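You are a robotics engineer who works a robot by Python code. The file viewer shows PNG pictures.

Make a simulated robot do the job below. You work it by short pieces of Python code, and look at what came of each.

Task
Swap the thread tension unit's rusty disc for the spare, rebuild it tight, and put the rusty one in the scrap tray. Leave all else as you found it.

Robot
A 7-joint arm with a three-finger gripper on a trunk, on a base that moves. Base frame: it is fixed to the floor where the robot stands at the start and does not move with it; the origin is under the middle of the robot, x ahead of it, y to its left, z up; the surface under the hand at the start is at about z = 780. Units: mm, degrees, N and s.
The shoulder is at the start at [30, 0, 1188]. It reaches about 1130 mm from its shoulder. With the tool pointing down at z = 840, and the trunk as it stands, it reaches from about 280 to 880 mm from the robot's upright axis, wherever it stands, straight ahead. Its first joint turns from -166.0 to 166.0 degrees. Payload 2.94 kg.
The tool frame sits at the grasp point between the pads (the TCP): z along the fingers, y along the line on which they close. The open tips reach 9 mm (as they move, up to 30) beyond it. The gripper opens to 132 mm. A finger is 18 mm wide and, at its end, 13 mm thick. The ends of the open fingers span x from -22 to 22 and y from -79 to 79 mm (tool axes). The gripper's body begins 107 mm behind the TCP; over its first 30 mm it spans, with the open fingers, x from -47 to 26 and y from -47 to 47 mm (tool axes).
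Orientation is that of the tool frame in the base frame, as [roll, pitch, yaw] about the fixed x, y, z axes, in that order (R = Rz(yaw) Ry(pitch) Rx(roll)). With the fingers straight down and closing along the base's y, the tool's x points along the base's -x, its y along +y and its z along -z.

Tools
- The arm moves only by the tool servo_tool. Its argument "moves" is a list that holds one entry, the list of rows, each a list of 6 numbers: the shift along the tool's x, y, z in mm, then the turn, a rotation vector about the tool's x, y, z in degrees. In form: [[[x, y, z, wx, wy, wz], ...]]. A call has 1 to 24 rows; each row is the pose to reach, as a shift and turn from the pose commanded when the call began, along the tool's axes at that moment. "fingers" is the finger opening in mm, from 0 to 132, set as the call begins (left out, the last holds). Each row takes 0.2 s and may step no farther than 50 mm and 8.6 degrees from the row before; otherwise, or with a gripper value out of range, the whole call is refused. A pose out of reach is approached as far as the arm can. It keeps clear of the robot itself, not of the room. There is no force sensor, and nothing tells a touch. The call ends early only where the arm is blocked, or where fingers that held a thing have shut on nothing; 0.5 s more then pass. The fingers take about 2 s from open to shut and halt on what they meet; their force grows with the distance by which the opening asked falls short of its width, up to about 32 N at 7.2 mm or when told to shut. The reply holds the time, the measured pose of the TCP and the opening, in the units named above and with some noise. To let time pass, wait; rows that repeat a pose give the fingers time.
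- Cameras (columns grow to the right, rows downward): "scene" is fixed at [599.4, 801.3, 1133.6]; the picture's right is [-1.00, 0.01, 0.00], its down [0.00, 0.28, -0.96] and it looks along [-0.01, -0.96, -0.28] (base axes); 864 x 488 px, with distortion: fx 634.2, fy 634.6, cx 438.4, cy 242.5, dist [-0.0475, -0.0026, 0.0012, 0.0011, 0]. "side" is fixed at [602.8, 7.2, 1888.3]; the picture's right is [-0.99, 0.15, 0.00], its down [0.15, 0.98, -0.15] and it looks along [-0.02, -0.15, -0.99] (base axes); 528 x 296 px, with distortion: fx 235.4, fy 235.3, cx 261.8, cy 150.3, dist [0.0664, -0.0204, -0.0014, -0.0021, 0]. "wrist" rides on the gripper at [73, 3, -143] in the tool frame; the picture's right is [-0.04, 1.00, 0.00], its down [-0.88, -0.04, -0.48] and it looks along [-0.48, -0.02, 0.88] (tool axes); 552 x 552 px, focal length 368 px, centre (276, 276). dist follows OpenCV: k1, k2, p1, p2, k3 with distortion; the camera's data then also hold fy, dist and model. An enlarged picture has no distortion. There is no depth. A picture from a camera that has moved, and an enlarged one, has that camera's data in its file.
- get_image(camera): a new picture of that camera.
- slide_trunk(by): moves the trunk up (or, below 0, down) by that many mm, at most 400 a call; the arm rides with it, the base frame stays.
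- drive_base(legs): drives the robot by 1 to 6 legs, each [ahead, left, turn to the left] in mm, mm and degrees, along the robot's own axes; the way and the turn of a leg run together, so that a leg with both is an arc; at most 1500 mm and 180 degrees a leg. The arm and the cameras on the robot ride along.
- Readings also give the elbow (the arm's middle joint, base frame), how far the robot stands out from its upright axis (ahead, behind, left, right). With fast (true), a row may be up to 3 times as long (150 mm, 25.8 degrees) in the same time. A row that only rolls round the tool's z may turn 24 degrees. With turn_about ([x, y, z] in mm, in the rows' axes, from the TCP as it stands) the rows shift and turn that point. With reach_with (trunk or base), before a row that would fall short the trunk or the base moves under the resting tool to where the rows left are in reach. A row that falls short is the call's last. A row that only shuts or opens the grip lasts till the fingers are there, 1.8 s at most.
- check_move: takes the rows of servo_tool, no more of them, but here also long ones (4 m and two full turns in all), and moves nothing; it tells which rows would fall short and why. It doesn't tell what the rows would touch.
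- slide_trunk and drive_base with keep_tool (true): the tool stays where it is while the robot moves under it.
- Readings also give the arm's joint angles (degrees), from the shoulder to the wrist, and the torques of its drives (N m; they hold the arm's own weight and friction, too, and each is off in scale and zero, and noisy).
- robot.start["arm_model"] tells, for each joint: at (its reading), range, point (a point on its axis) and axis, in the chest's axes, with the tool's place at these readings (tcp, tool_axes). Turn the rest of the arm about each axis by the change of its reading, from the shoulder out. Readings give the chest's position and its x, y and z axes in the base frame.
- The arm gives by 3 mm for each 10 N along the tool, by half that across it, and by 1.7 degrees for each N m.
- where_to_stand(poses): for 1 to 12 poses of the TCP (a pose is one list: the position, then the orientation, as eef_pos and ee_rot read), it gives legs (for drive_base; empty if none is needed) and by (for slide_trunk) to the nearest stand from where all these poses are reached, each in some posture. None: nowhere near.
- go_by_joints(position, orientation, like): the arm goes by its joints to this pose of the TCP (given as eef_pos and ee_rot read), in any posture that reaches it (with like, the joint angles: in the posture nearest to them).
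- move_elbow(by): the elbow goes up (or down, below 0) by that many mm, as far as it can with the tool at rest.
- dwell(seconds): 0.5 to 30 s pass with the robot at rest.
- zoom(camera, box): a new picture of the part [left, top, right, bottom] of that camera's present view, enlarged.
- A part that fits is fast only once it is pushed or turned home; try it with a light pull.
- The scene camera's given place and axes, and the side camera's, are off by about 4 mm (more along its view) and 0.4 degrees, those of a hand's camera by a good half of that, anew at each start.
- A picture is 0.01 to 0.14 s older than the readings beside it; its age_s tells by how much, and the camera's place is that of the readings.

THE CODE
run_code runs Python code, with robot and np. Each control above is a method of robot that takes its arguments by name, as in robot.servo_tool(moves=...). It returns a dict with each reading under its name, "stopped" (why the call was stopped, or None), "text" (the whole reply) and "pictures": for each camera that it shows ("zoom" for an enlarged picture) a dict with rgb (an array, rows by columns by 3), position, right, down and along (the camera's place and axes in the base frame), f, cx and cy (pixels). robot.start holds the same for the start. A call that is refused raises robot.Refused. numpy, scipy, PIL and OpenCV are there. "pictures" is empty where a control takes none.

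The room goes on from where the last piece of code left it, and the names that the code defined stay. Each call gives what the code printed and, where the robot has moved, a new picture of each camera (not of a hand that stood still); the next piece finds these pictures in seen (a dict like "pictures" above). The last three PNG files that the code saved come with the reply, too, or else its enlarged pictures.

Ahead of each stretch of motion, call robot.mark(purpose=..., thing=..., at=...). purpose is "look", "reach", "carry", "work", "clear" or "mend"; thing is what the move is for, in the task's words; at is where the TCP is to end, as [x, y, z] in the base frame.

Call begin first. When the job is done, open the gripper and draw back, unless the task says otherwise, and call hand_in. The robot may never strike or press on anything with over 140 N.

Request:
begin()

```text
The code runs in /workdir/runs/start0.
clock: 0.0
eef_pos: [363.4, -341.8, 982.8]
ee_rot: [180.0, -0.2, 180.0]
finger_gap: 132.3
joint angles: [46.0, 7.4, 30.0, 106.6, 0.1, 35.8, -46.1]
joint torques: [-0.03, -18.9, -12.88, -8.32, -0.15, 0.01, 0.07]
elbow: [168.1, -142.1, 1562.8]
trunk travel left (down, up): [-252.0, 288.0]
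robot x, y, heading: [-0.3, -0.9, 0.2]
stands out: [429.0, 270.0, 270.0, 431.0]
chest position: [3.9, -1.8, 1186.1]
chest axes: [[1.0, 0.0, -0.0029], [0.0, 1.0, 0.0016], [0.0029, -0.0016, 1.0]]
at 0 s; pictures: scene, wrist, side
```

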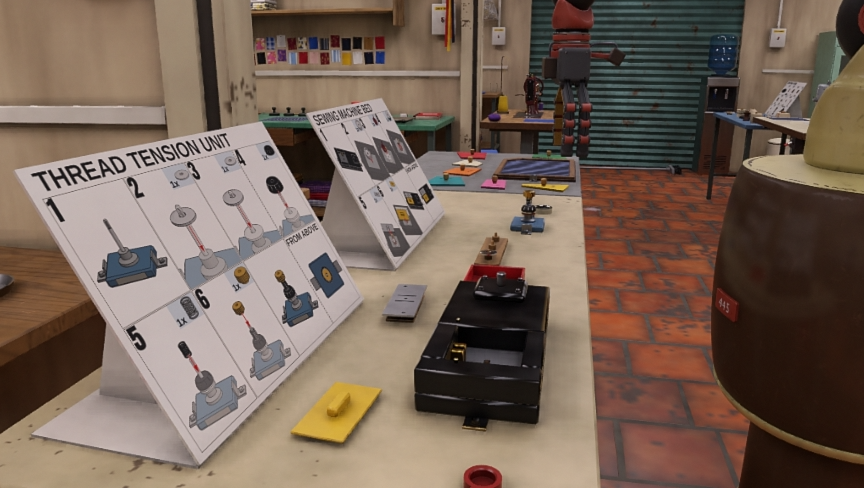

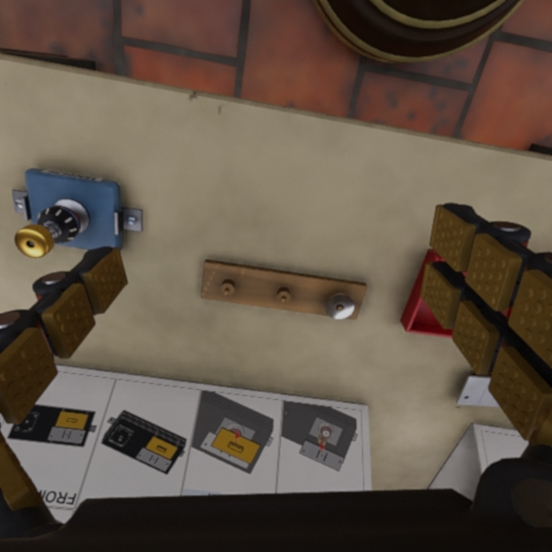

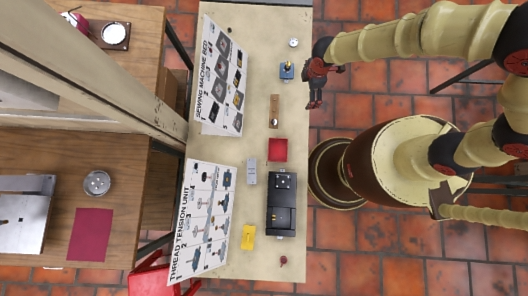

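```python
from PIL import Image
def z(cam,box,name):
    r=robot.zoom(camera=cam,box=box)
    p=r['pictures']['zoom']
    Image.fromarray(p['rgb']).save(name)
    return p
print(robot.start.keys())
print(robot.start['arm_model'])
for k,p in robot.start['pictures'].items():
    print(k,{a:b for a,b in p.items() if a!='rgb'})
p1=z('scene',[10,110,370,470],'a.png')
p2=z('scene',[470,170,570,270],'b.png')
p3=z('wrist',[0,140,150,290],'c.png')
print(p1['rgb'].shape,{a:b for a,b in p1.items() if a!='rgb'})
```

```text
dict_keys(['stopped', 'text', 'clock', 'eef_pos', 'ee_rot', 'finger_gap', 'joint angles', 'joint torques', 'elbow', 'trunk travel left (down, up)', 'robot x, y, heading', 'stands out', 'chest position', 'chest axes', 'pictures', 'arm_model'])
{'at': [46.01, 7.41, 30.05, 106.62, 0.08, 35.82, -46.08], 'range': [[-164.0, 164.0], [-84.0, 118.0], [-26.0, 95.0], [2.0, 147.0], [-164.0, 164.0], [-115.0, 115.0], [-172.0, 172.0]], 'point': [[27.1, 1.6, -176.9], [26.5, 1.9, 1.1], [45.9, -18.5, 223.0], [162.8, -139.8, 375.7], [240.3, -219.9, 293.5], [355.3, -338.8, 66.7], [355.7, -338.9, -3.3]], 'axis': [[0.0029, -0.0016, -1.0], [0.7194, 0.6946, 0.001], [0.7194, 0.6946, 0.001], [0.7194, 0.6946, 0.001], [0.4099, -0.4234, -0.8079], [0.7203, 0.6937, 0.0018], [0.0048, -0.0023, -1.0]], 'slides': [False, False, False, False, False, False, False], 'tcp': [356.6, -339.4, -201.3], 'tool_axes': [[-1.0, 0.0, -0.0048], [0.0, 1.0, -0.0023], [0.0048, -0.0023, -1.0]]}
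scene {'position': array([ 599.4,  801.3, 1133.6]), 'right': array([-1.    ,  0.0077,  0.    ]), 'down': array([ 0.0022,  0.2834, -0.959 ]), 'along': array([-0.0073, -0.959 , -0.2834]), 'f': 634.2, 'cx': 438.4, 'cy': 242.5, 'fy': 634.6, 'dist': array([-0.0475, -0.0026,  0.0012,  0.0011,  0.    ]), 'model': 'radial', 'age_s': 0.022}
wrist {'position': array([ 291. , -340.3, 1124.7]), 'right': array([4.360e-02, 9.991e-01, 8.000e-04]), 'down': array([ 0.8796, -0.0388,  0.4741]), 'along': array([ 0.4736, -0.02  , -0.8805]), 'f': 368.3, 'cx': 276.0, 'cy': 276.0, 'age_s': 0.032}
side {'position': array([ 602.8,    7.2, 1888.3]), 'right': array([-0.9885,  0.1515,  0.    ]), 'down': array([ 0.1497,  0.9772, -0.1503]), 'along': array([-0.0228, -0.1485, -0.9886]), 'f': 235.4, 'cx': 261.8, 'cy': 150.3, 'fy': 235.3, 'dist': array([ 0.0664, -0.0204, -0.0014, -0.0021,  0.    ]), 'model': 'radial', 'age_s': 0.027}
(486, 864, 3) {'position': array([ 599.4,  801.3, 1133.6]), 'right': array([-1.    ,  0.0077,  0.    ]), 'down': array([ 0.0022,  0.2834, -0.959 ]), 'along': array([-0.0073, -0.959 , -0.2834]), 'f': 831.8, 'cx': 602.2, 'cy': 179.1, 'age_s': 0.022}
at 0 s; pictures: a.png, b.png, c.png
```

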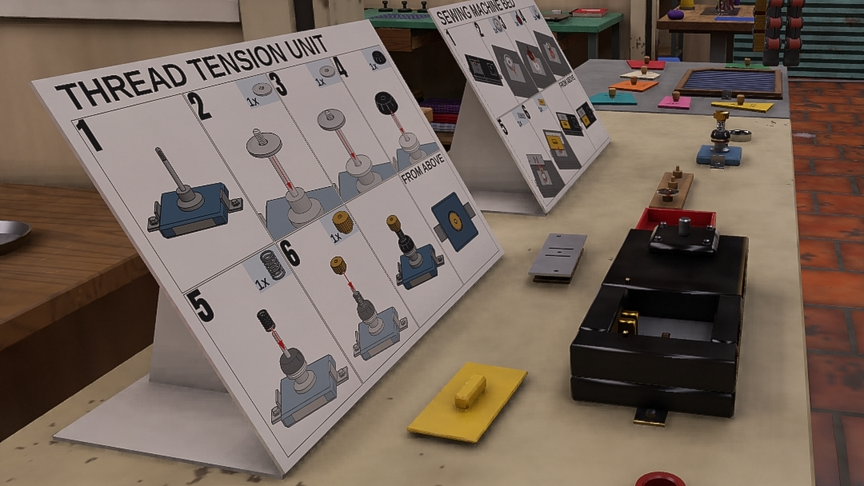

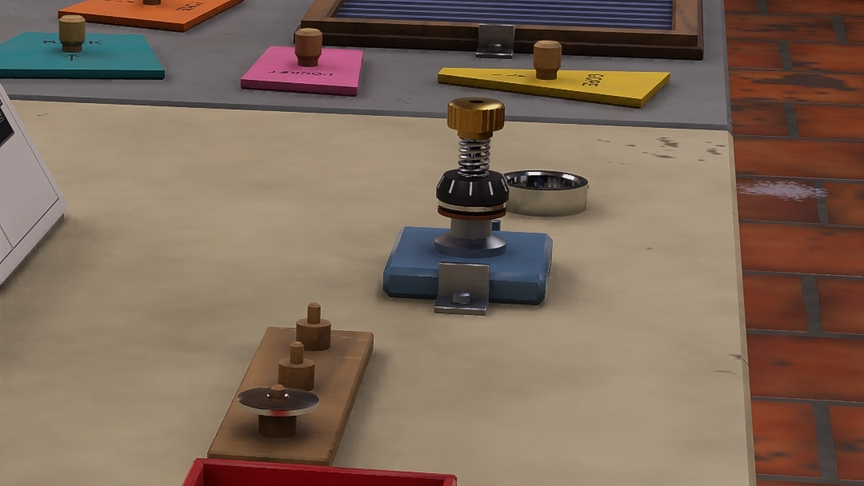

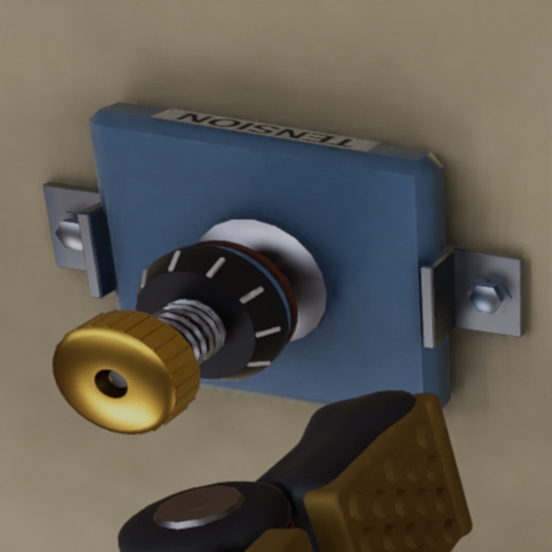

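```python
p1=z('scene',[120,135,310,285],'a.png')
p2=z('scene',[140,255,340,435],'b.png')
p3=z('scene',[495,185,565,235],'c.png')
print({a:b for a,b in p3.items() if a!='rgb'})
```

```text
{'position': array([ 599.4,  801.3, 1133.6]), 'right': array([-1.    ,  0.0077,  0.    ]), 'down': array([ 0.0022,  0.2834, -0.959 ]), 'along': array([-0.0073, -0.959 , -0.2834]), 'f': 6148.0, 'cx': -457.2, 'cy': 558.9, 'age_s': 0.022}
at 0 s; pictures: a.png, b.png, c.png
```

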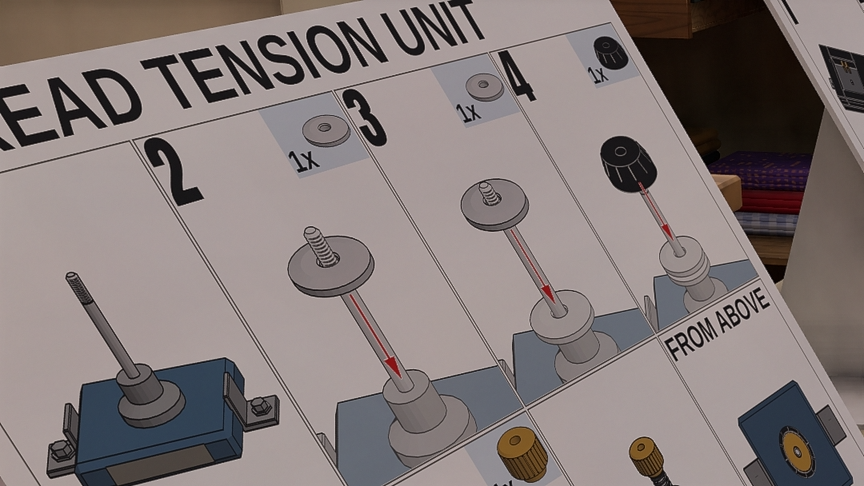

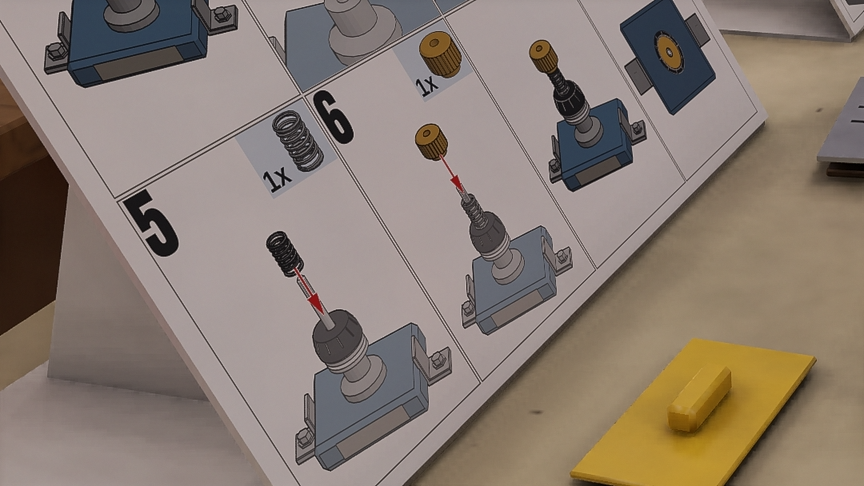

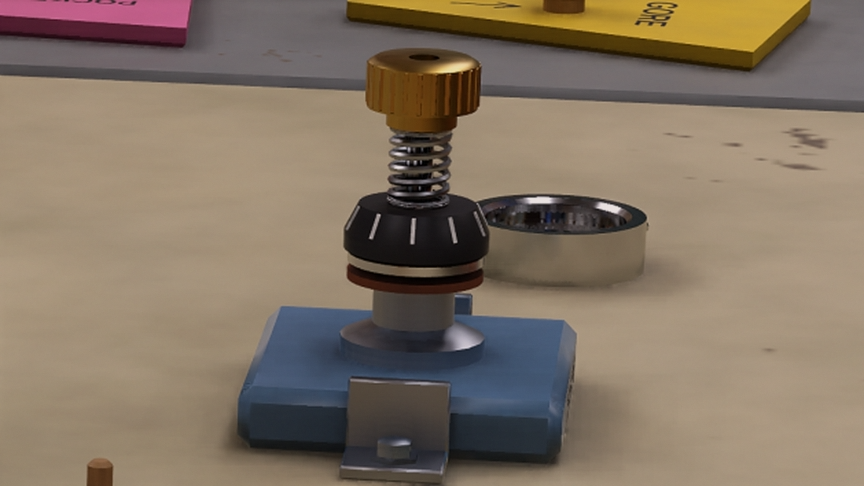

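```python
P={}
P['s_unit']=p3
P['s_rack']=z('scene',[460,225,530,275],'a.png')
P['w_rack']=z('wrist',[190,200,380,390],'b.png')
P['t_all']=z('side',[230,25,330,175],'c.png')
for k in P: print(k,{a:b for a,b in P[k].items() if a!='rgb'})
```

```text
s_unit {'position': array([ 599.4,  801.3, 1133.6]), 'right': array([-1.    ,  0.0077,  0.    ]), 'down': array([ 0.0022,  0.2834, -0.959 ]), 'along': array([-0.0073, -0.959 , -0.2834]), 'f': 6148.0, 'cx': -457.2, 'cy': 558.9, 'age_s': 0.022}
s_rack {'position': array([ 599.4,  801.3, 1133.6]), 'right': array([-1.    ,  0.0077,  0.    ]), 'down': array([ 0.0022,  0.2834, -0.959 ]), 'along': array([-0.0073, -0.959 , -0.2834]), 'f': 6168.9, 'cx': -119.1, 'cy': 170.3, 'age_s': 0.022}
w_rack {'position': array([ 291. , -340.3, 1124.7]), 'right': array([4.360e-02, 9.991e-01, 8.000e-04]), 'down': array([ 0.8796, -0.0388,  0.4741]), 'along': array([ 0.4736, -0.02  , -0.8805]), 'f': 1070.1, 'cx': 249.9, 'cy': 220.8, 'age_s': 0.032}
t_all {'position': array([ 602.8,    7.2, 1888.3]), 'right': array([-0.9885,  0.1515,  0.    ]), 'down': array([ 0.1497,  0.9772, -0.1503]), 'along': array([-0.0228, -0.1485, -0.9886]), 'f': 472.1, 'cx': 227.5, 'cy': 246.6, 'age_s': 0.027}
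at 0 s; pictures: a.png, b.png, c.png
```

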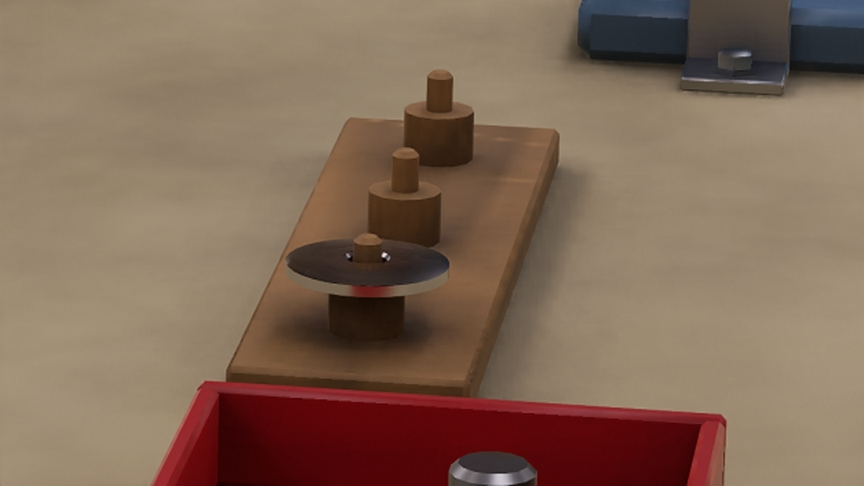

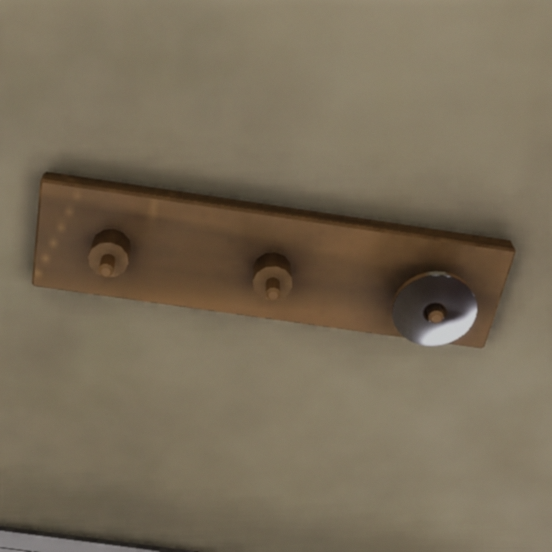

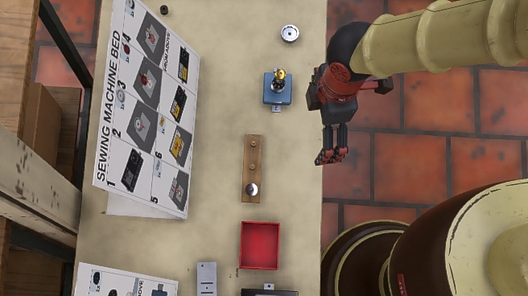

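```python
from scipy.spatial.transform import Rotation as Rot
def ray(p,u,v):
    d=np.array(p['along'])+np.array(p['right'])*(u-p['cx'])/p['f']+np.array(p['down'])*(v-p['cy'])/p.get('fy',p['f'])
    return np.array(p['position'],float),d/np.linalg.norm(d)
def proj(p,X):
    d=np.array(X,float)-p['position']
    return np.array([p['cx']+p['f']*(d@p['right'])/(d@p['along']),p['cy']+p.get('fy',p['f'])*(d@p['down'])/(d@p['along'])])
def tri(*rs):
    A=np.zeros((3,3));b=np.zeros(3)
    for o,d in rs:
        M=np.eye(3)-np.outer(d,d);A+=M;b+=M@o
    X=np.linalg.solve(A,b)
    return X.round(1),[round(float(np.linalg.norm(np.cross(X-o,d))),1) for o,d in rs]
def onz(p,u,v,zz):
    o,d=ray(p,u,v);return (o+d*(zz-o[2])/d[2]).round(1)
P['w_unit']=z('wrist',[0,170,110,280],'a.png')
P['w_unit0']=z('wrist',[0,140,150,290],'x.png')
P['t_unit']=z('side',[265,55,307,85],'b.png')
P['s_unit2']=z('scene',[513,187,545,225],'c.png')
print('nut top',tri(ray(P['s_unit'],423,57),ray(P['w_unit0'],111,383)))
print('peg1 top',tri(ray(P['s_rack'],440,73),ray(P['w_rack'],106,271)))
print('peg2 top',tri(ray(P['s_rack'],406,151),ray(P['w_rack'],273,294)))
print('peg3 top',tri(ray(P['s_rack'],368,237),ray(P['w_rack'],436,317)))
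print('rack corner',tri(ray(P['s_rack'],349,118),ray(P['w_rack'],33,284)))
print('rack corner',tri(ray(P['s_rack'],557,129),ray(P['w_rack'],43,180)))
print('bolt',tri(ray(P['s_unit'],394,443),ray(P['w_unit0'],486,298)))
for k in ['w_unit','t_unit','s_unit2']: print(k,{a:b for a,b in P[k].items() if a in('f','cx','cy')})
```

```text
nut top (array([ 396. , -538.6,  854.9]), [2.7, 2.7])
peg1 top (array([ 479.7, -398.3,  801. ]), [2.8, 2.8])
peg2 top (array([ 491.7, -340.1,  801.5]), [2.7, 2.7])
peg3 top (array([ 503.8, -282. ,  802. ]), [2.6, 2.6])
rack corner (array([ 495.1, -429.4,  782.7]), [2.8, 2.8])
rack corner (array([ 452.8, -420.1,  782.5]), [2.4, 2.4])
bolt (array([ 406.6, -485.9,  780.1]), [2.2, 2.2])
w_unit {'f': 1848.3, 'cx': 1385.0, 'cy': 531.9}
t_unit {'f': 2367.2, 'cx': 21.9, 'cy': 947.9}
s_unit2 {'f': 8096.6, 'cx': -725.5, 'cy': 710.0}
at 0 s; pictures: x.png, b.png, c.png
```

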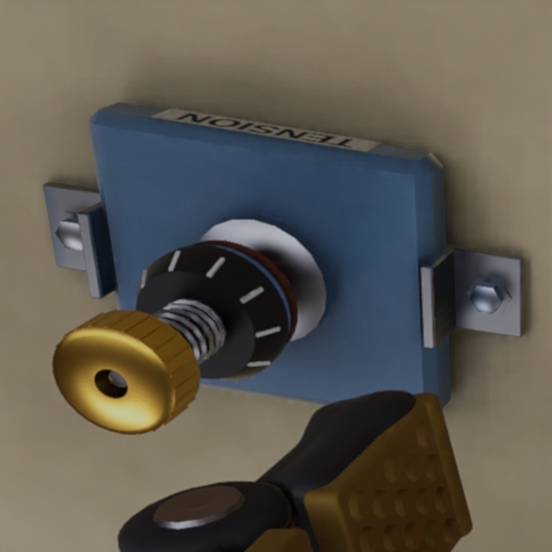

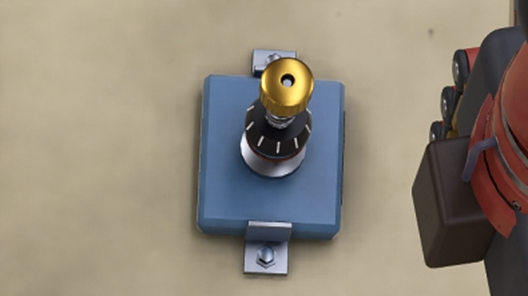

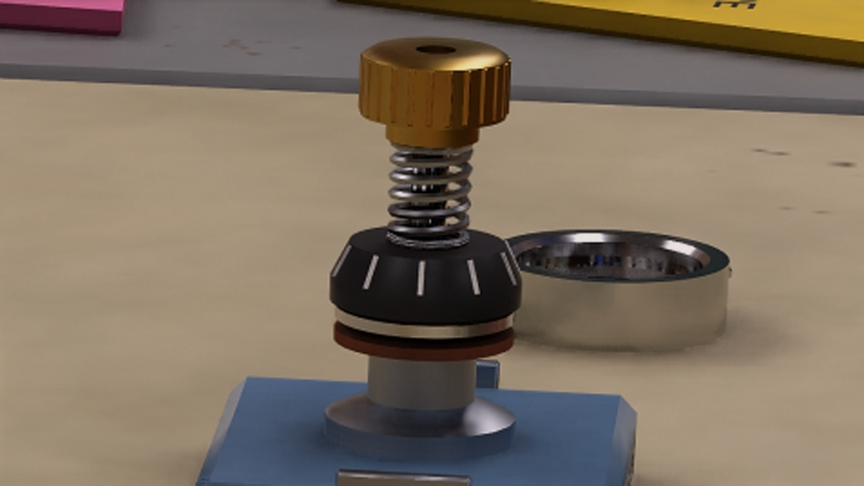

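```python
P['s_hand']=z('scene',[500,20,680,160],'a.png')
print('nut top 3',tri(ray(P['s_unit'],423,57),ray(P['w_unit0'],111,383),ray(P['t_unit'],287,80)))
print('nut top s,t',tri(ray(P['s_unit'],423,57),ray(P['t_unit'],287,80)))
print('nut top w,t',tri(ray(P['w_unit0'],111,383),ray(P['t_unit'],287,80)))
def Rm(rpy): return Rot.from_euler('xyz',rpy,degrees=True)
def down(yaw): return Rm([180,0,yaw])
cur_p=np.array(robot.start['eef_pos']);cur_R=Rm(robot.start['ee_rot'])
def row(p,R,p0=None,R0=None):
    p0=cur_p if p0 is None else p0;R0=cur_R if R0 is None else R0
    return list(map(float,np.r_[R0.inv().apply(np.array(p)-p0),(R0.inv()*R).as_rotvec(degrees=True)]))
for yaw in (90,81,-90,-99):
    r=robot.check_move(moves=[[row([396,-539,920],down(yaw))]])
    print(yaw,r['text'])
print(robot.where_to_stand(poses=[[396,-539,840,180,0,81],[504,-282,820,180,0,81],[500,-150,850,180,0,81]])['text'])
```

```text
nut top 3 (array([ 395.3, -536.1,  855.8]), [2.2, 3.6, 1.7])
nut top s,t (array([ 394.1, -535.4,  854.1]), [0.0, 0.0])
nut top w,t (array([ 395.4, -532.1,  863.6]), [1.5, 1.5])
90 every row is in reach
81 every row is in reach
-90 every row is in reach
-99 every row is in reach
legs: []
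by: 0.0
at 0 s; pictures: scene, wrist, side, a.png
```

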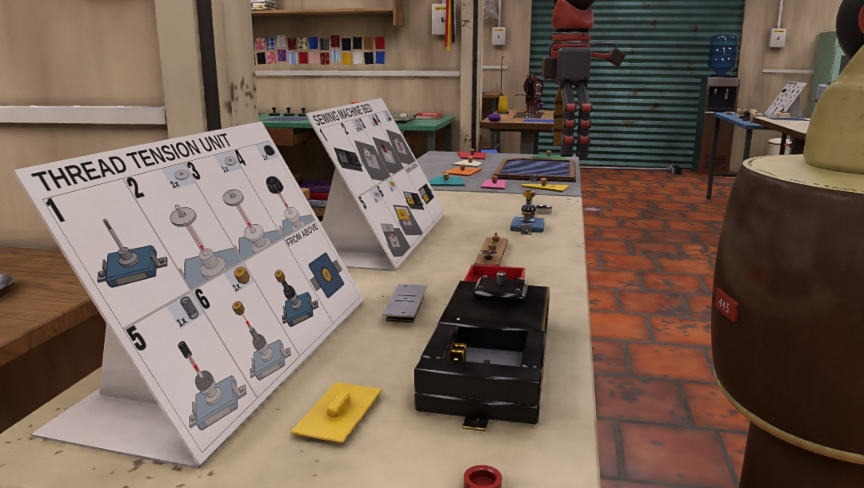

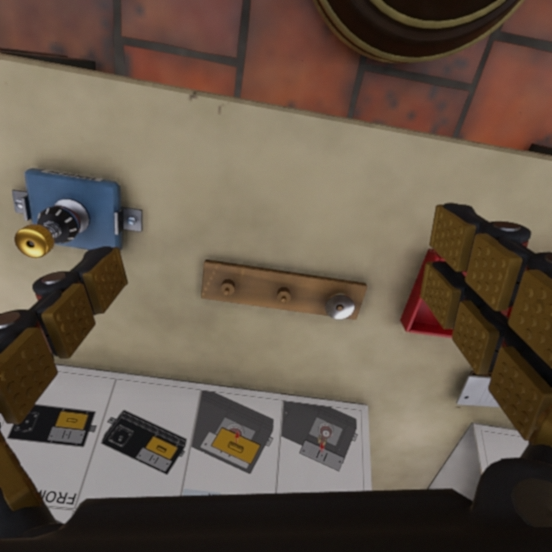

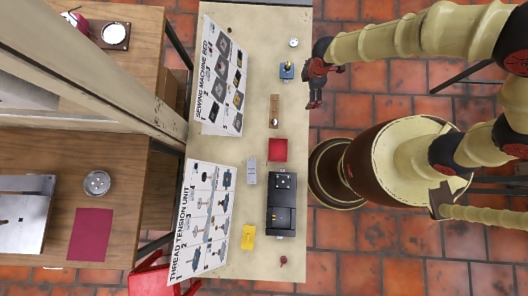

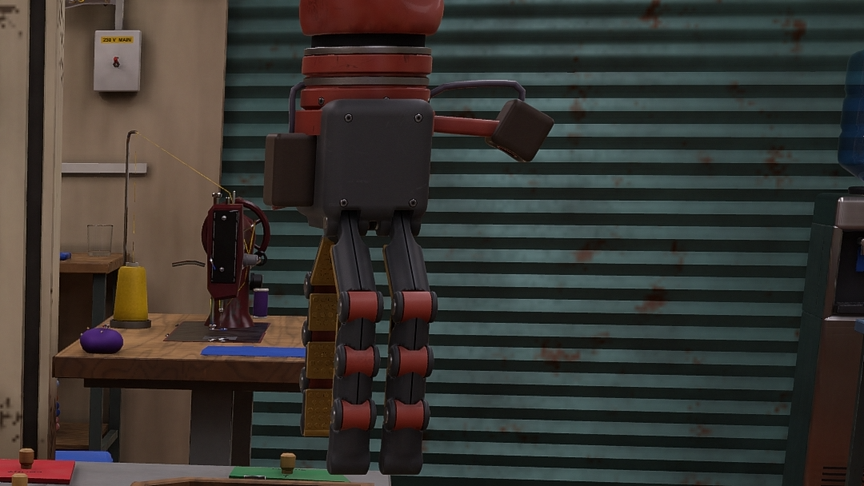

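```python
for i in range(4):
    r=robot.get_image(camera='wrist')
    print({k:v for k,v in r.items() if k not in('pictures','text')})
    print({a:b for a,b in r['pictures']['wrist'].items() if a!='rgb'})
print(r['text'])
r=robot.zoom(camera='side',box=[255,25,325,135]);P['t_a']=r['pictures']['zoom'];Image.fromarray(P['t_a']['rgb']).resize((1056,592)).save('a.png')
print({k:v for k,v in r.items() if k not in('pictures',)})
```

```text
{'stopped': None, 'taken': ''}
{'position': array([ 291. , -340.3, 1124.7]), 'right': array([4.360e-02, 9.991e-01, 8.000e-04]), 'down': array([ 0.8796, -0.0388,  0.4741]), 'along': array([ 0.4736, -0.02  , -0.8805]), 'f': 368.3, 'cx': 276.0, 'cy': 276.0, 'age_s': 0.032}
{'stopped': None, 'taken': ''}
{'position': array([ 291. , -340.3, 1124.7]), 'right': array([4.360e-02, 9.991e-01, 8.000e-04]), 'down': array([ 0.8796, -0.0388,  0.4741]), 'along': array([ 0.4736, -0.02  , -0.8805]), 'f': 368.3, 'cx': 276.0, 'cy': 276.0, 'age_s': 0.032}
{'stopped': None, 'taken': ''}
{'position': array([ 291. , -340.3, 1124.7]), 'right': array([4.360e-02, 9.991e-01, 8.000e-04]), 'down': array([ 0.8796, -0.0388,  0.4741]), 'along': array([ 0.4736, -0.02  , -0.8805]), 'f': 368.3, 'cx': 276.0, 'cy': 276.0, 'age_s': 0.032}
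{'stopped': None, 'taken': ''}
{'position': array([ 291. , -340.3, 1124.7]), 'right': array([4.360e-02, 9.991e-01, 8.000e-04]), 'down': array([ 0.8796, -0.0388,  0.4741]), 'along': array([ 0.4736, -0.02  , -0.8805]), 'f': 368.3, 'cx': 276.0, 'cy': 276.0, 'age_s': 0.032}
taken
{'stopped': None, 'text': '2.75 times; it has an f, cx and cy of its own', '2.75 times; it has an f, cx and cy of its own': ''}
at 0 s; pictures: a.png
```

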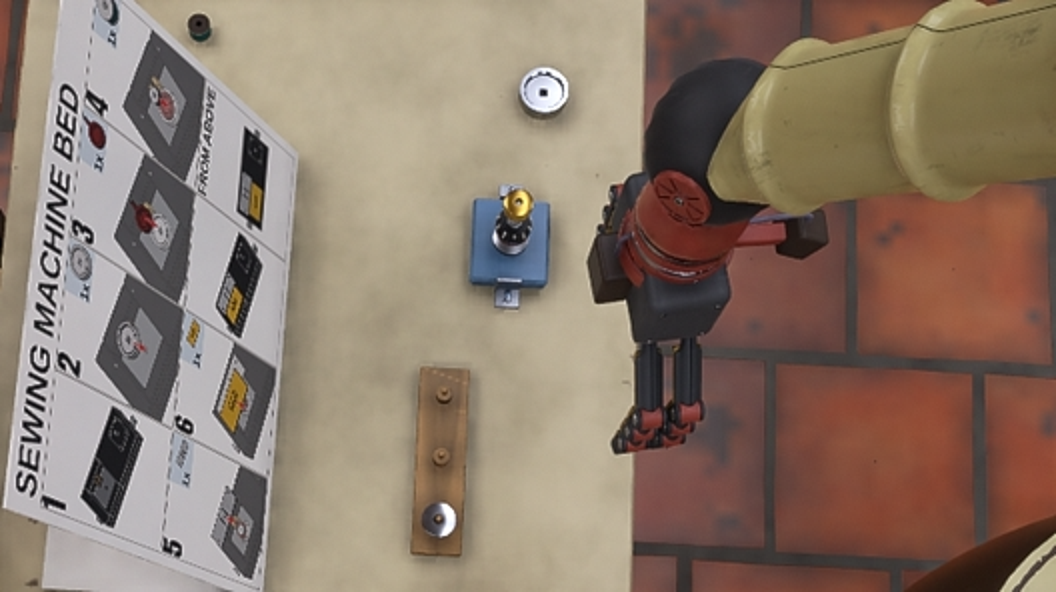

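```python
cmd_p=np.array(robot.start['eef_pos'],float); cmd_R=Rm([180,-0.1,180]); cmd_yaw=180.0
LOG=[]
def send(poses,fingers=None,**kw):
    """poses: list of (p,yaw) absolute"""
    global cmd_p,cmd_R,cmd_yaw,last
    rows=[row(p,down(y),cmd_p,cmd_R) for p,y in poses]
    a=dict(moves=[rows]);a.update(kw)
    if fingers is not None:a['fingers']=fingers
    r=robot.servo_tool(**a)
    cmd_p=np.array(poses[-1][0],float);cmd_yaw=float(poses[-1][1]);cmd_R=down(cmd_yaw)
    last=r;LOG.append((cmd_p.copy(),cmd_yaw,{k:v for k,v in r.items() if k!='pictures'}))
    print('t',r['clock'],'cmd',cmd_p.round(1),round(cmd_yaw,1),'| pos',r['eef_pos'],r['ee_rot'],'gap',r['finger_gap'],'stop',r['stopped'])
    print('    q',r['joint angles'],'tq',r['joint torques'])
    return r
def path(wps,step=35,astep=8.3,ease=True,nmin=1):
    """polyline through wps [(p,yaw)] from the commanded pose, eased"""
    pts=[np.r_[cmd_p,cmd_yaw]]+[np.r_[np.array(p,float),y] for p,y in wps]
    L=[max(np.linalg.norm(b[:3]-a[:3])/step,abs(b[3]-a[3])/astep,1e-6) for a,b in zip(pts,pts[1:])]
    S=np.r_[0,np.cumsum(L)];T=S[-1]
    n=max(nmin,int(np.ceil(T)))
    while True:
        w=np.ones(n)
        if ease and n>=3: w[0]=0.5;w[-1]=0.4
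        if T/w.sum()<=1:break
        n+=1
    s=np.cumsum(w)/w.sum()*T
    A=np.array(pts)
    return [(np.array([np.interp(t,S,A[:,i]) for i in range(3)]),float(np.interp(t,S,A[:,3]))) for t in s]
def zat(cam,X,half,name=None,scale=1):
    """zoom round a 3D point; half = half height in mm"""
    p=robot.get_image(camera=cam)['pictures'][cam]
    u,v=proj(p,X);d=(np.array(X)-p['position'])@p['along'];h=half*p['f']/d
    if 'dist' in p:
        x=(u-p['cx'])/p['f'];y=(v-p['cy'])/p['fy'];r2=x*x+y*y;k=1+p['dist'][0]*r2+p['dist'][1]*r2*r2
        u=p['cx']+p['f']*x*k;v=p['cy']+p['fy']*y*k
    H,W=p['rgb'].shape[:2]
    box=[max(0,int(u-h)),max(0,int(v-h)),min(W,int(u+h)),min(H,int(v+h))]
    q=robot.zoom(camera=cam,box=box)['pictures']['zoom']
    if name:
        im=Image.fromarray(q['rgb'])
        if scale!=1: im=im.resize((int(im.width*scale),int(im.height*scale)),Image.BICUBIC)
        im.save(name)
    return q
Y0=81.4
robot.mark(purpose='reach',thing='tension unit nut',at=[395.5,-538,910])
r=send(path([([395.5,-538,910],Y0)]),fingers=45)
P['s1']=zat('scene',[395,-538,865],60,'a.png')
P['w1']=zat('wrist',[395,-538,855],45,'b.png')
for k in ['s1','w1']: print(k,{a:b for a,b in P[k].items() if a!='rgb'})
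```

```text
t 3.8 cmd [ 395.5 -538.   910. ] 81.4 | pos [393.4, -536.8, 910.8] [-179.9, 0.0, 81.7] gap 44.7 stop None
    q [56.0, 33.1, 25.1, 79.2, -0.1, 42.5, 42.4] tq [0.12, -27.77, -15.01, -8.8, -0.16, -0.02, 0.03]
s1 {'position': array([ 599.4,  801.3, 1133.6]), 'right': array([-1.    ,  0.0077,  0.    ]), 'down': array([ 0.0022,  0.2834, -0.959 ]), 'along': array([-0.0073, -0.959 , -0.2834]), 'f': 5487.6, 'cx': -344.8, 'cy': 741.7, 'age_s': 0.031}
w1 {'position': array([ 408. , -466.1, 1055.4]), 'right': array([ 0.9824, -0.1868, -0.0037]), 'down': array([-0.1627, -0.8648,  0.4751]), 'along': array([-0.0919, -0.4661, -0.8799]), 'f': 1295.0, 'cx': 270.7, 'cy': 467.6, 'age_s': 0.041}
at 4 s; pictures: scene, wrist, side, a.png, b.png
```

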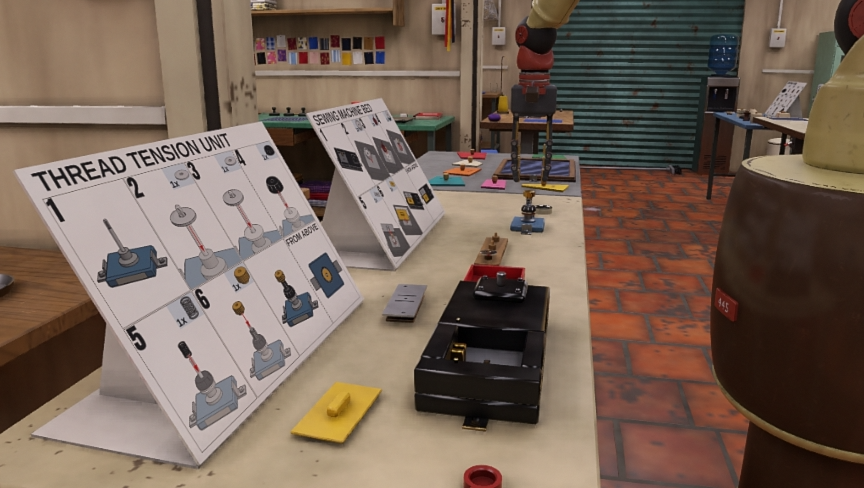

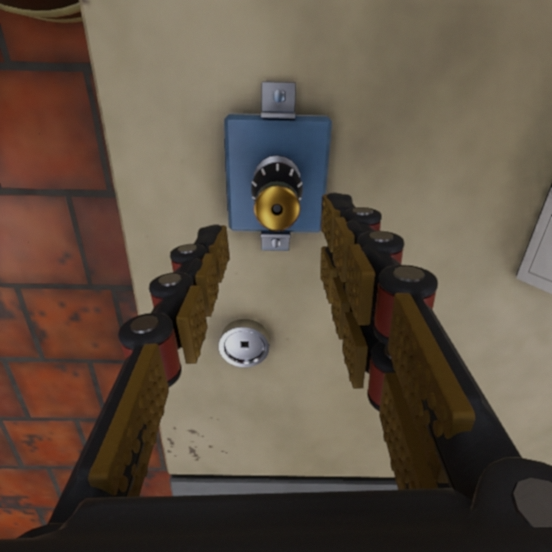

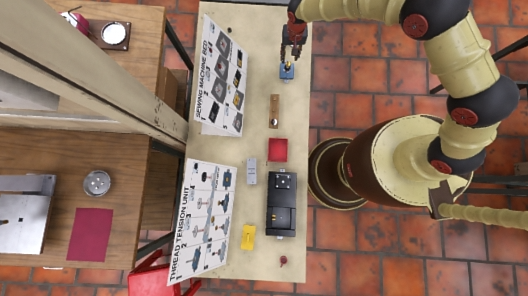

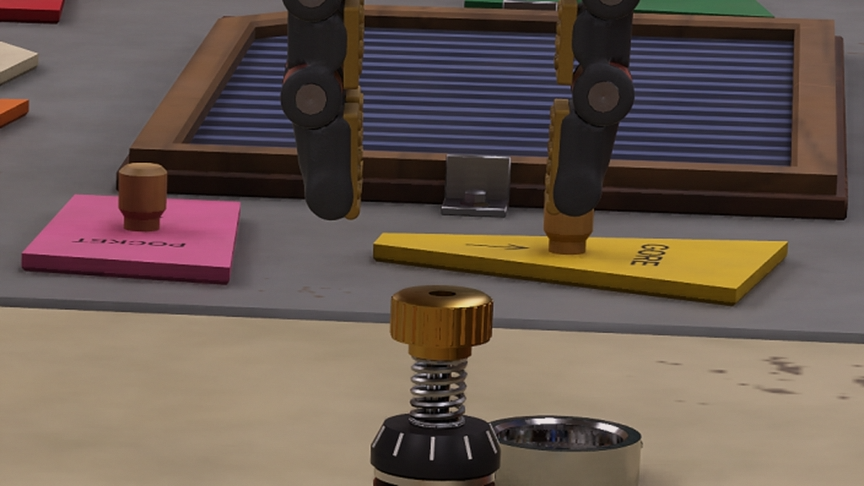

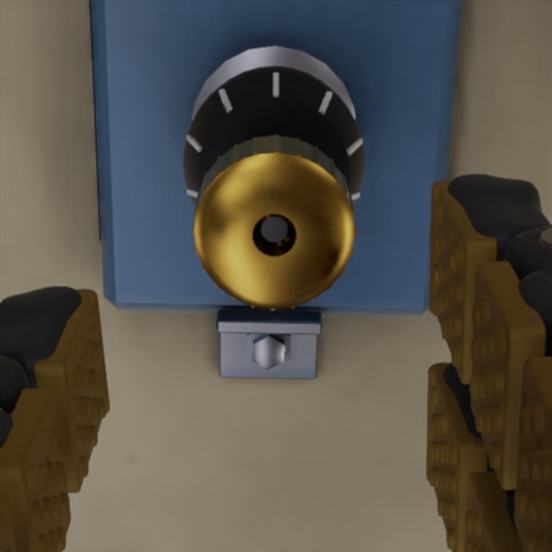

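```python
print(last['text'])
print('w,w',tri(ray(P['w1'],274.5,235),ray(P['w_unit0'],111,383)))
print('w1,s',tri(ray(P['w1'],274.5,235),ray(P['s1'],442,293)))
print('w1,t',tri(ray(P['w1'],274.5,235),ray(P['t_unit'],287,80)))
w=seen['wrist']
P['w1b']=z('wrist',[220,70,340,190],'a.png')
for zz in (853,855,857,859,861): print(zz,onz(P['w1'],274.5,235,zz))
# nut diameter ranges
tcp=np.array(last['eef_pos']);R=Rm(last['ee_rot'])
for e in (26,28,30):
  print(e,[proj(P['s1'],tcp+R.apply(q)).round(1) for q in ([22,22.35,e],[9,-22.35,e])],[proj(P['w1'],tcp+R.apply(q)).round(1) for q in ([22,22.35,e],[4,22.35,e],[-4,22.35,e],[9,-22.35,e],[-9,-22.35,e])])
P['s1b']=zat('scene',[393,-537,872],32,'b.png',1.5)
print({a:b for a,b in P['s1b'].items() if a in('f','cx','cy')},{a:b for a,b in P['w1b'].items() if a in('f','cx','cy')})
print('cam in tool',R.inv().apply(w['position']-tcp))
```

```text
clock: 3.8
eef_pos: [393.4, -536.8, 910.8]
ee_rot: [-179.9, 0.0, 81.7]
finger_gap: 44.7
joint angles: [56.0, 33.1, 25.1, 79.2, -0.1, 42.5, 42.4]
joint torques: [0.12, -27.77, -15.01, -8.8, -0.16, -0.02, 0.03]
elbow: [219.3, -278.6, 1457.2]
joints allow a turn about the tool's z of: [130.0, -210.0]
trunk travel left (down, up): [-252.0, 288.0]
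robot x, y, heading: [-0.3, -0.9, 0.2]
stands out: [457.0, 270.0, 270.0, 604.0]
chest position: [4.1, -2.5, 1187.2]
chest axes: [[1.0, 0.0, -0.0034], [0.0, 1.0, 0.0033], [0.0034, -0.0033, 1.0]]
w,w (array([ 394.8, -528.5,  867.9]), [2.4, 2.4])
w1,s (array([ 395.1, -530.6,  855.3]), [0.5, 0.5])
w1,t (array([ 397.2, -525.7,  871.9]), [0.7, 0.7])
853 [ 395.5 -531.4  853. ]
855 [ 395.6 -530.7  855. ]
857 [ 395.7 -530.1  857. ]
859 [ 395.8 -529.4  859. ]
861 [ 396.  -528.8  861. ]
26 [array([355.2, 184.8]), array([540. , 179.3])] [array([426.2, 186.1]), array([424.4, 311.9]), array([423.7, 364.1]), array([103.9, 291.1]), array([116.7, 407.4])]
28 [array([354.9, 192.9]), array([539.6, 187.4])] [array([424.7, 181.9]), array([423. , 306.7]), array([422.3, 358.6]), array([105.5, 286. ]), array([118.2, 401.5])]
30 [array([354.7, 201. ]), array([539.2, 195.4])] [array([423.2, 177.8]), array([421.6, 301.6]), array([420.9, 353.1]), array([107.1, 281.1]), array([119.6, 395.7])]
{'f': 9545.5, 'cx': -933.2, 'cy': 1154.5} {'f': 1694.3, 'cx': 257.6, 'cy': 947.6}
cam in tool [  72.06707382    3.98871217 -144.60718186]
at 4 s; pictures: a.png, b.png
```

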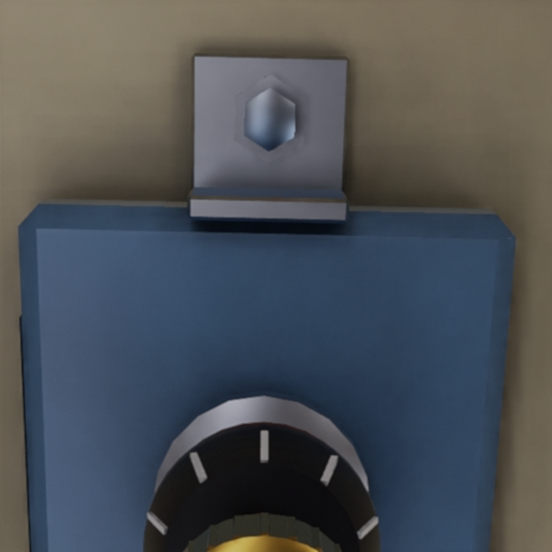

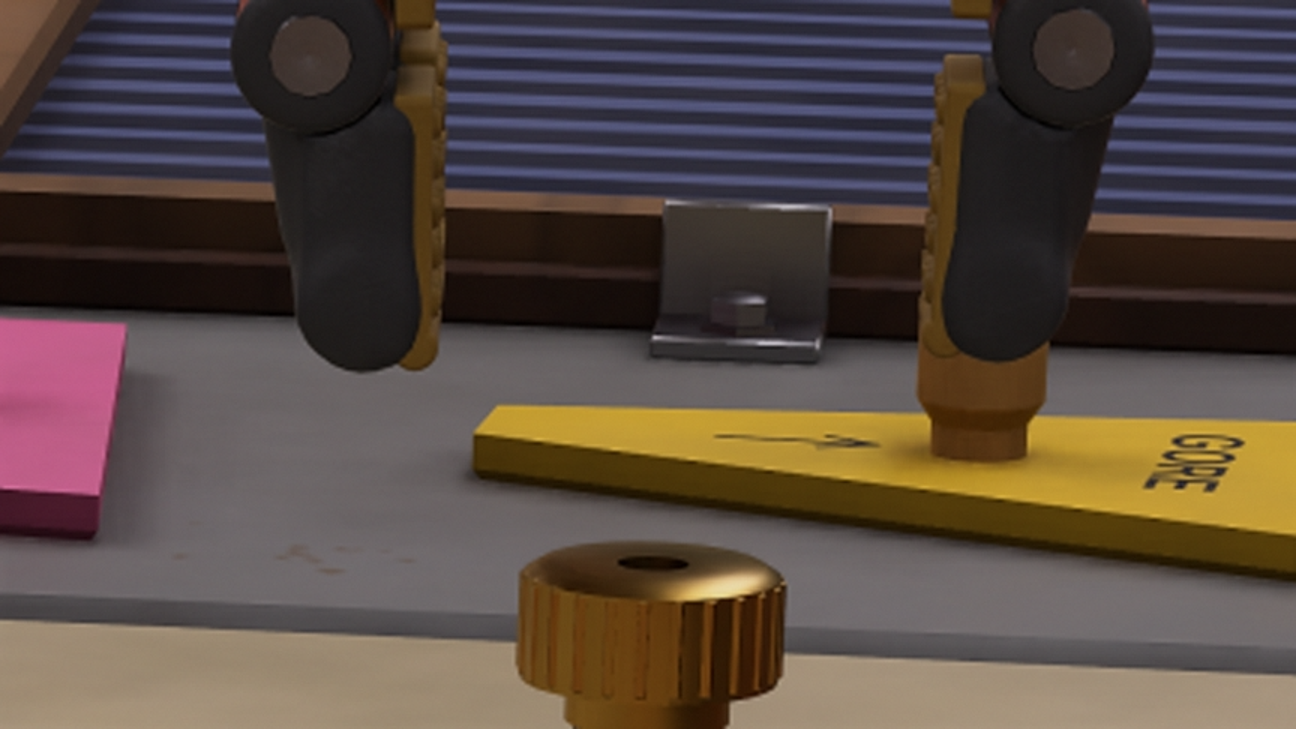

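```python
print({a:b for a,b in last['pictures']['wrist'].items() if a!='rgb'} if 'wrist' in last['pictures'] else last['pictures'].keys())
CAMS=[(robot.start['eef_pos'],robot.start['ee_rot'],{a:b for a,b in P['w_rack'].items() if a!='rgb'}),(last['eef_pos'],last['ee_rot'],{a:b for a,b in P['w1'].items() if a!='rgb'})]
robot.mark(purpose='reach',thing='tension unit nut',at=[398.4,-530.5,879.5])
r=send(path([([398.4,-530.5,895],20),([398.4,-530.5,879.5],-40)]))
P['s2']=zat('scene',[395,-530,845],32,'a.png')
P['w2']=z('wrist',[216,186,336,306],'b.png')
CAMS.append((last['eef_pos'],last['ee_rot'],{a:b for a,b in P['w2'].items() if a!='rgb'}))
for k in ['s2','w2']: print(k,{a:b for a,b in P[k].items() if a!='rgb'})
for e,o,c in CAMS:
    Ri=Rm(o).inv();print(Ri.apply(c['position']-np.array(e)).round(1),Ri.apply(c['right']).round(4),Ri.apply(c['along']).round(4))
```

```text
dict_keys([])
t 7.3 cmd [ 398.4 -530.5  879.5] -40.0 | pos [397.9, -530.4, 879.5] [179.8, 0.0, -40.0] gap 44.7 stop None
    q [55.3, 34.6, 26.9, 78.8, -0.3, 39.5, 164.9] tq [-0.31, -29.44, -15.56, -7.97, -0.24, -0.08, -0.01]
s2 {'position': array([ 599.4,  801.3, 1133.6]), 'right': array([-1.    ,  0.0077,  0.    ]), 'down': array([ 0.0022,  0.2834, -0.959 ]), 'along': array([-0.0073, -0.959 , -0.2834]), 'f': 9545.5, 'cx': -918.5, 'cy': 958.6, 'age_s': 0.031}
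w2 {'position': array([ 452. , -578.8, 1022.7]), 'right': array([-0.675 , -0.7378,  0.004 ]), 'down': array([-0.6478,  0.5951,  0.4755]), 'along': array([-0.3532,  0.3184, -0.8797]), 'f': 1694.3, 'cx': 276.0, 'cy': 414.0, 'age_s': 0.041}
[  72.9    1.5 -141.6] [-0.0436  0.9991 -0.001 ] [-0.4767 -0.02    0.8788]
[  72.1    4.  -144.6] [-0.043   0.9991  0.002 ] [-0.4745 -0.0221  0.8799]
[  72.6    2.8 -143.2] [-4.280e-02  9.991e-01 -5.000e-04] [-0.4752 -0.0199  0.8796]
at 7 s; pictures: scene, wrist, side, a.png, b.png
```

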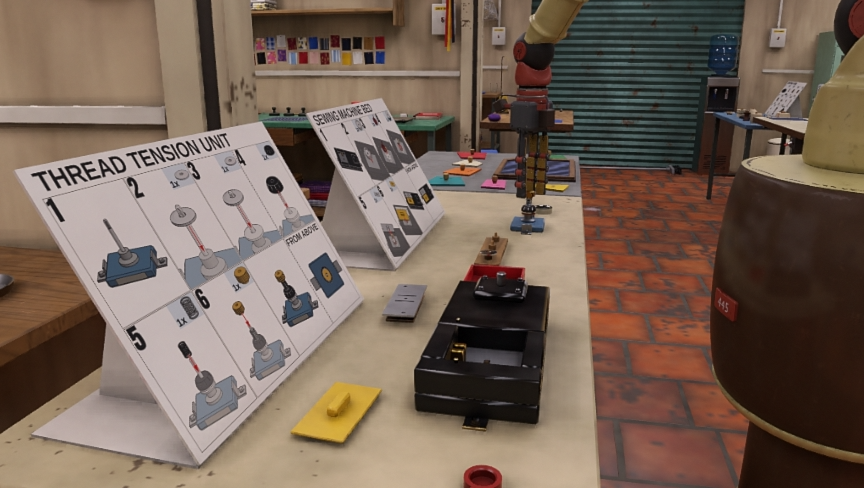

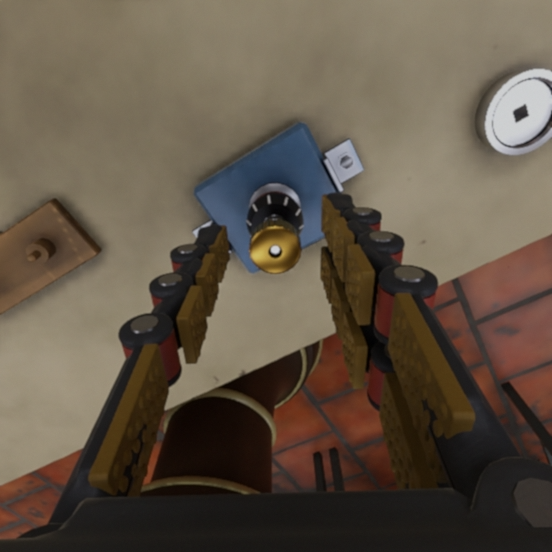

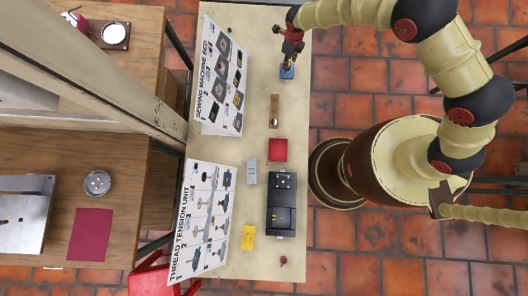

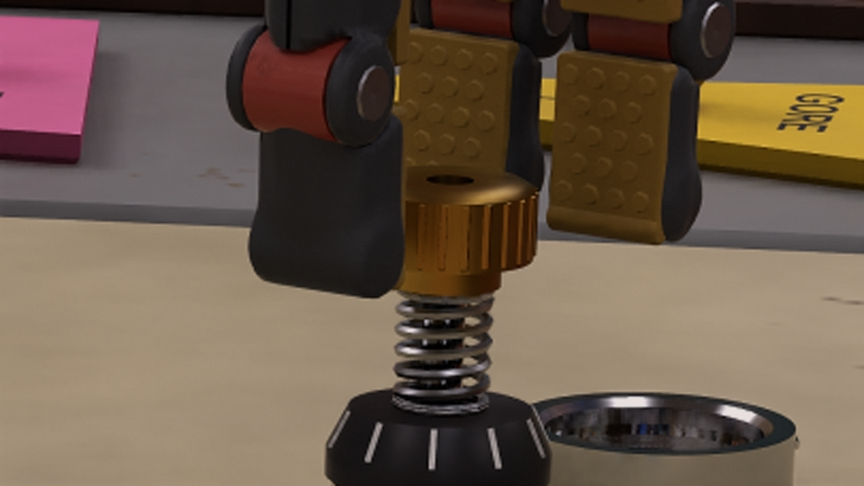

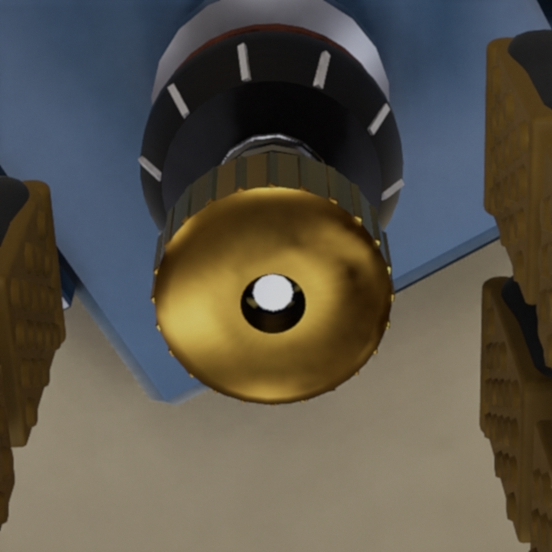

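```python
from scipy.optimize import least_squares
print('w1,w2',tri(ray(P['w1'],274.5,235),ray(P['w2'],273,303.5)))
print('w0,w1,w2',tri(ray(P['w_unit0'],111,383),ray(P['w1'],274.5,235),ray(P['w2'],273,303.5)))
ct=np.array([72.6,2.8,-143.1])
a_=np.array([-0.4755,-0.0207,0.8794]);a_/=np.linalg.norm(a_);r_=np.array([-0.0431,0.9991,0.0002]);r_-=a_*(a_@r_);r_/=np.linalg.norm(r_)
Ct=np.c_[r_,np.cross(a_,r_),a_]
def toolpose(p):
    Cw=np.c_[p['right'],p['down'],p['along']]
    R=Rot.from_matrix(Cw@Ct.T)
    return p['position']-R.apply(ct),R
for k in ['w_unit0','w1','w2']:
    t,R=toolpose(P[k]);print(k,t.round(2),R.as_euler('xyz',degrees=True).round(2))
def projt(p,Xt,m):
    C=Rot.from_rotvec(m[3:6],degrees=True).as_matrix()@Ct
    d=C.T@(np.array(Xt)-ct-m[:3])
    return np.array([p['cx']+p['f']*d[0]/d[2],p['cy']+p['f']*d[1]/d[2]])
def projw(p,X,m):
    t,R=toolpose(p);return projt(p,R.inv().apply(np.array(X)-t),m)
P['w2f']=seen['wrist']
P['w2b']=z('wrist',[300,120,380,200],'a.png')
P['w2c']=z('wrist',[0,190,120,310],'b.png')
def res(x):
    m=x[:6];N=x[6:9];e=x[9];g=x[10]
    o=[m[:3]/1.5,m[3:]/0.2]
    for k,uv in (('w_unit0',(111,383)),('w1',(274.5,235)),('w2',(273,303.5))):
        o.append((projw(P[k],N,m)-uv)/2.5)
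    for Xt,uv in (((22,g,e),(488,40)),((-4,g,e),(483,280)),((9,-g,e),(49,181)),((-9,-g,e),(64,330))):
        o.append((projt(P['w2'],Xt,m)-uv)/4)
    o.append([(e-28)/1.5])
    return np.concatenate(o)
s=least_squares(res,np.r_[np.zeros(6),396,-530,860,28,23]);print(s.x.round(2),s.fun.round(1))
M=s.x[:6]
t,R=toolpose(P['w2']);print('nut in tool',R.inv().apply(s.x[6:9]-t))
```

```text
w1,w2 (array([ 396.3, -528.8,  860.2]), [0.4, 0.4])
w0,w1,w2 (array([ 396.2, -530.1,  864.2]), [3.2, 2.2, 1.8])
w_unit0 [ 363.29 -342.98  981.44] [ 1.7994e+02 -1.2000e-01  1.7997e+02]
w1 [ 394.29 -537.3   912.23] [-1.798e+02 -7.000e-02  8.170e+01]
w2 [ 397.82 -530.5   879.56] [ 1.7976e+02 -2.0000e-02 -3.9980e+01]
[-1.7200e+00  8.0000e-02  1.8900e+00 -2.1000e-01 -1.0000e-01 -1.6000e-01
  3.9669e+02 -5.2978e+02  8.6426e+02  2.6100e+01  2.2810e+01] [-1.1  0.1  1.3 -1.1 -0.5 -0.8  0.8 -0.1 -0.3  1.2 -0.4  0.   0.  -0.4
  0.1 -1.  -0.1 -0.6  0.4  0.9 -1.3]
nut in tool [-1.33333899  0.11021405 15.30936983]
at 7 s; pictures: a.png, b.png
```

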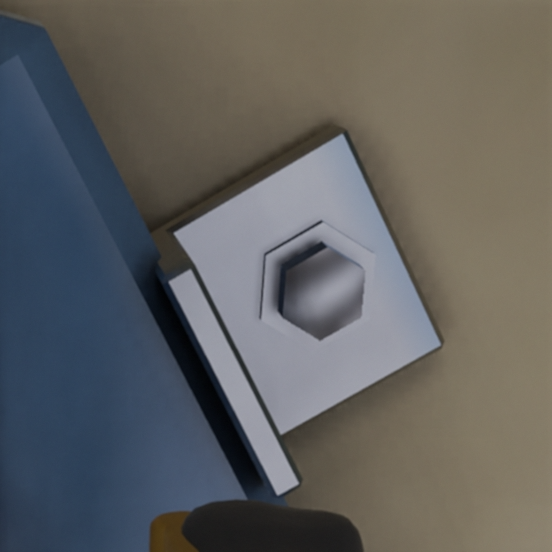

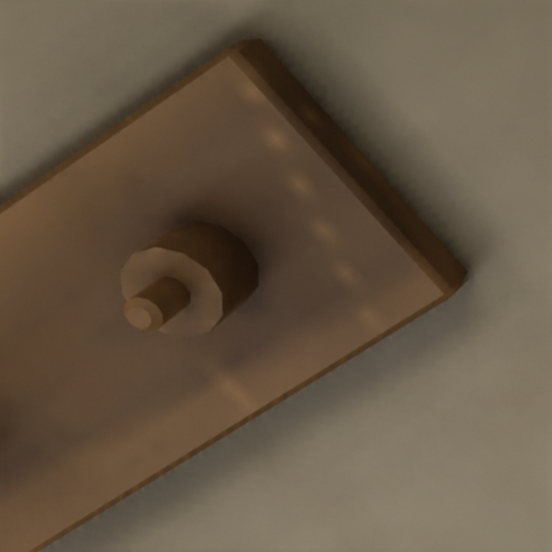

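```python
AX=np.array([397.4,-529.7])
def U(zz,d=(0,0)): return np.r_[AX+np.array(d),zz]
robot.mark(purpose='reach',thing='tension unit nut',at=list(U(879.3)))
r=send([(U(879.3),-40)],fingers=16)
if r['finger_gap']>27: r=send([(U(879.3),-40)],fingers=16)
P['w3']=z('wrist',[216,186,336,306],'a.png')
def roll(yaw,dz=0,astep=20):
    ps=path([(cmd_p+[0,0,dz],yaw)],astep=astep)
    return send(ps)
robot.mark(purpose='work',thing='tension unit nut',at=list(U(879.3)))
r=roll(Y0)
P['w4']=z('wrist',[216,186,336,306],'b.png')
P['s4']=z('scene',[513,180,545,218],'c.png')
print({a:b for a,b in P['s4'].items() if a in('f','cx','cy')})
```

```text
t 8.3 cmd [ 397.4 -529.7  879.3] -40.0 | pos [396.8, -528.9, 878.8] [-179.9, -0.3, -39.8] gap 22.7 stop None
    q [55.5, 34.4, 27.1, 79.1, 0.3, 39.0, 164.2] tq [1.39, -29.92, -15.86, -8.48, -0.2, -0.2, -0.06]
t 10.7 cmd [ 397.4 -529.7  879.3] 81.4 | pos [396.5, -529.2, 879.1] [-180.0, -0.1, 81.5] gap 22.0 stop None
    q [55.5, 34.2, 27.5, 78.5, 0.1, 39.6, 43.0] tq [0.09, -31.51, -17.27, -9.77, -0.06, 0.14, 0.11]
{'f': 8096.6, 'cx': -726.0, 'cy': 799.0}
at 11 s; pictures: scene, wrist, side, a.png, b.png, c.png
```

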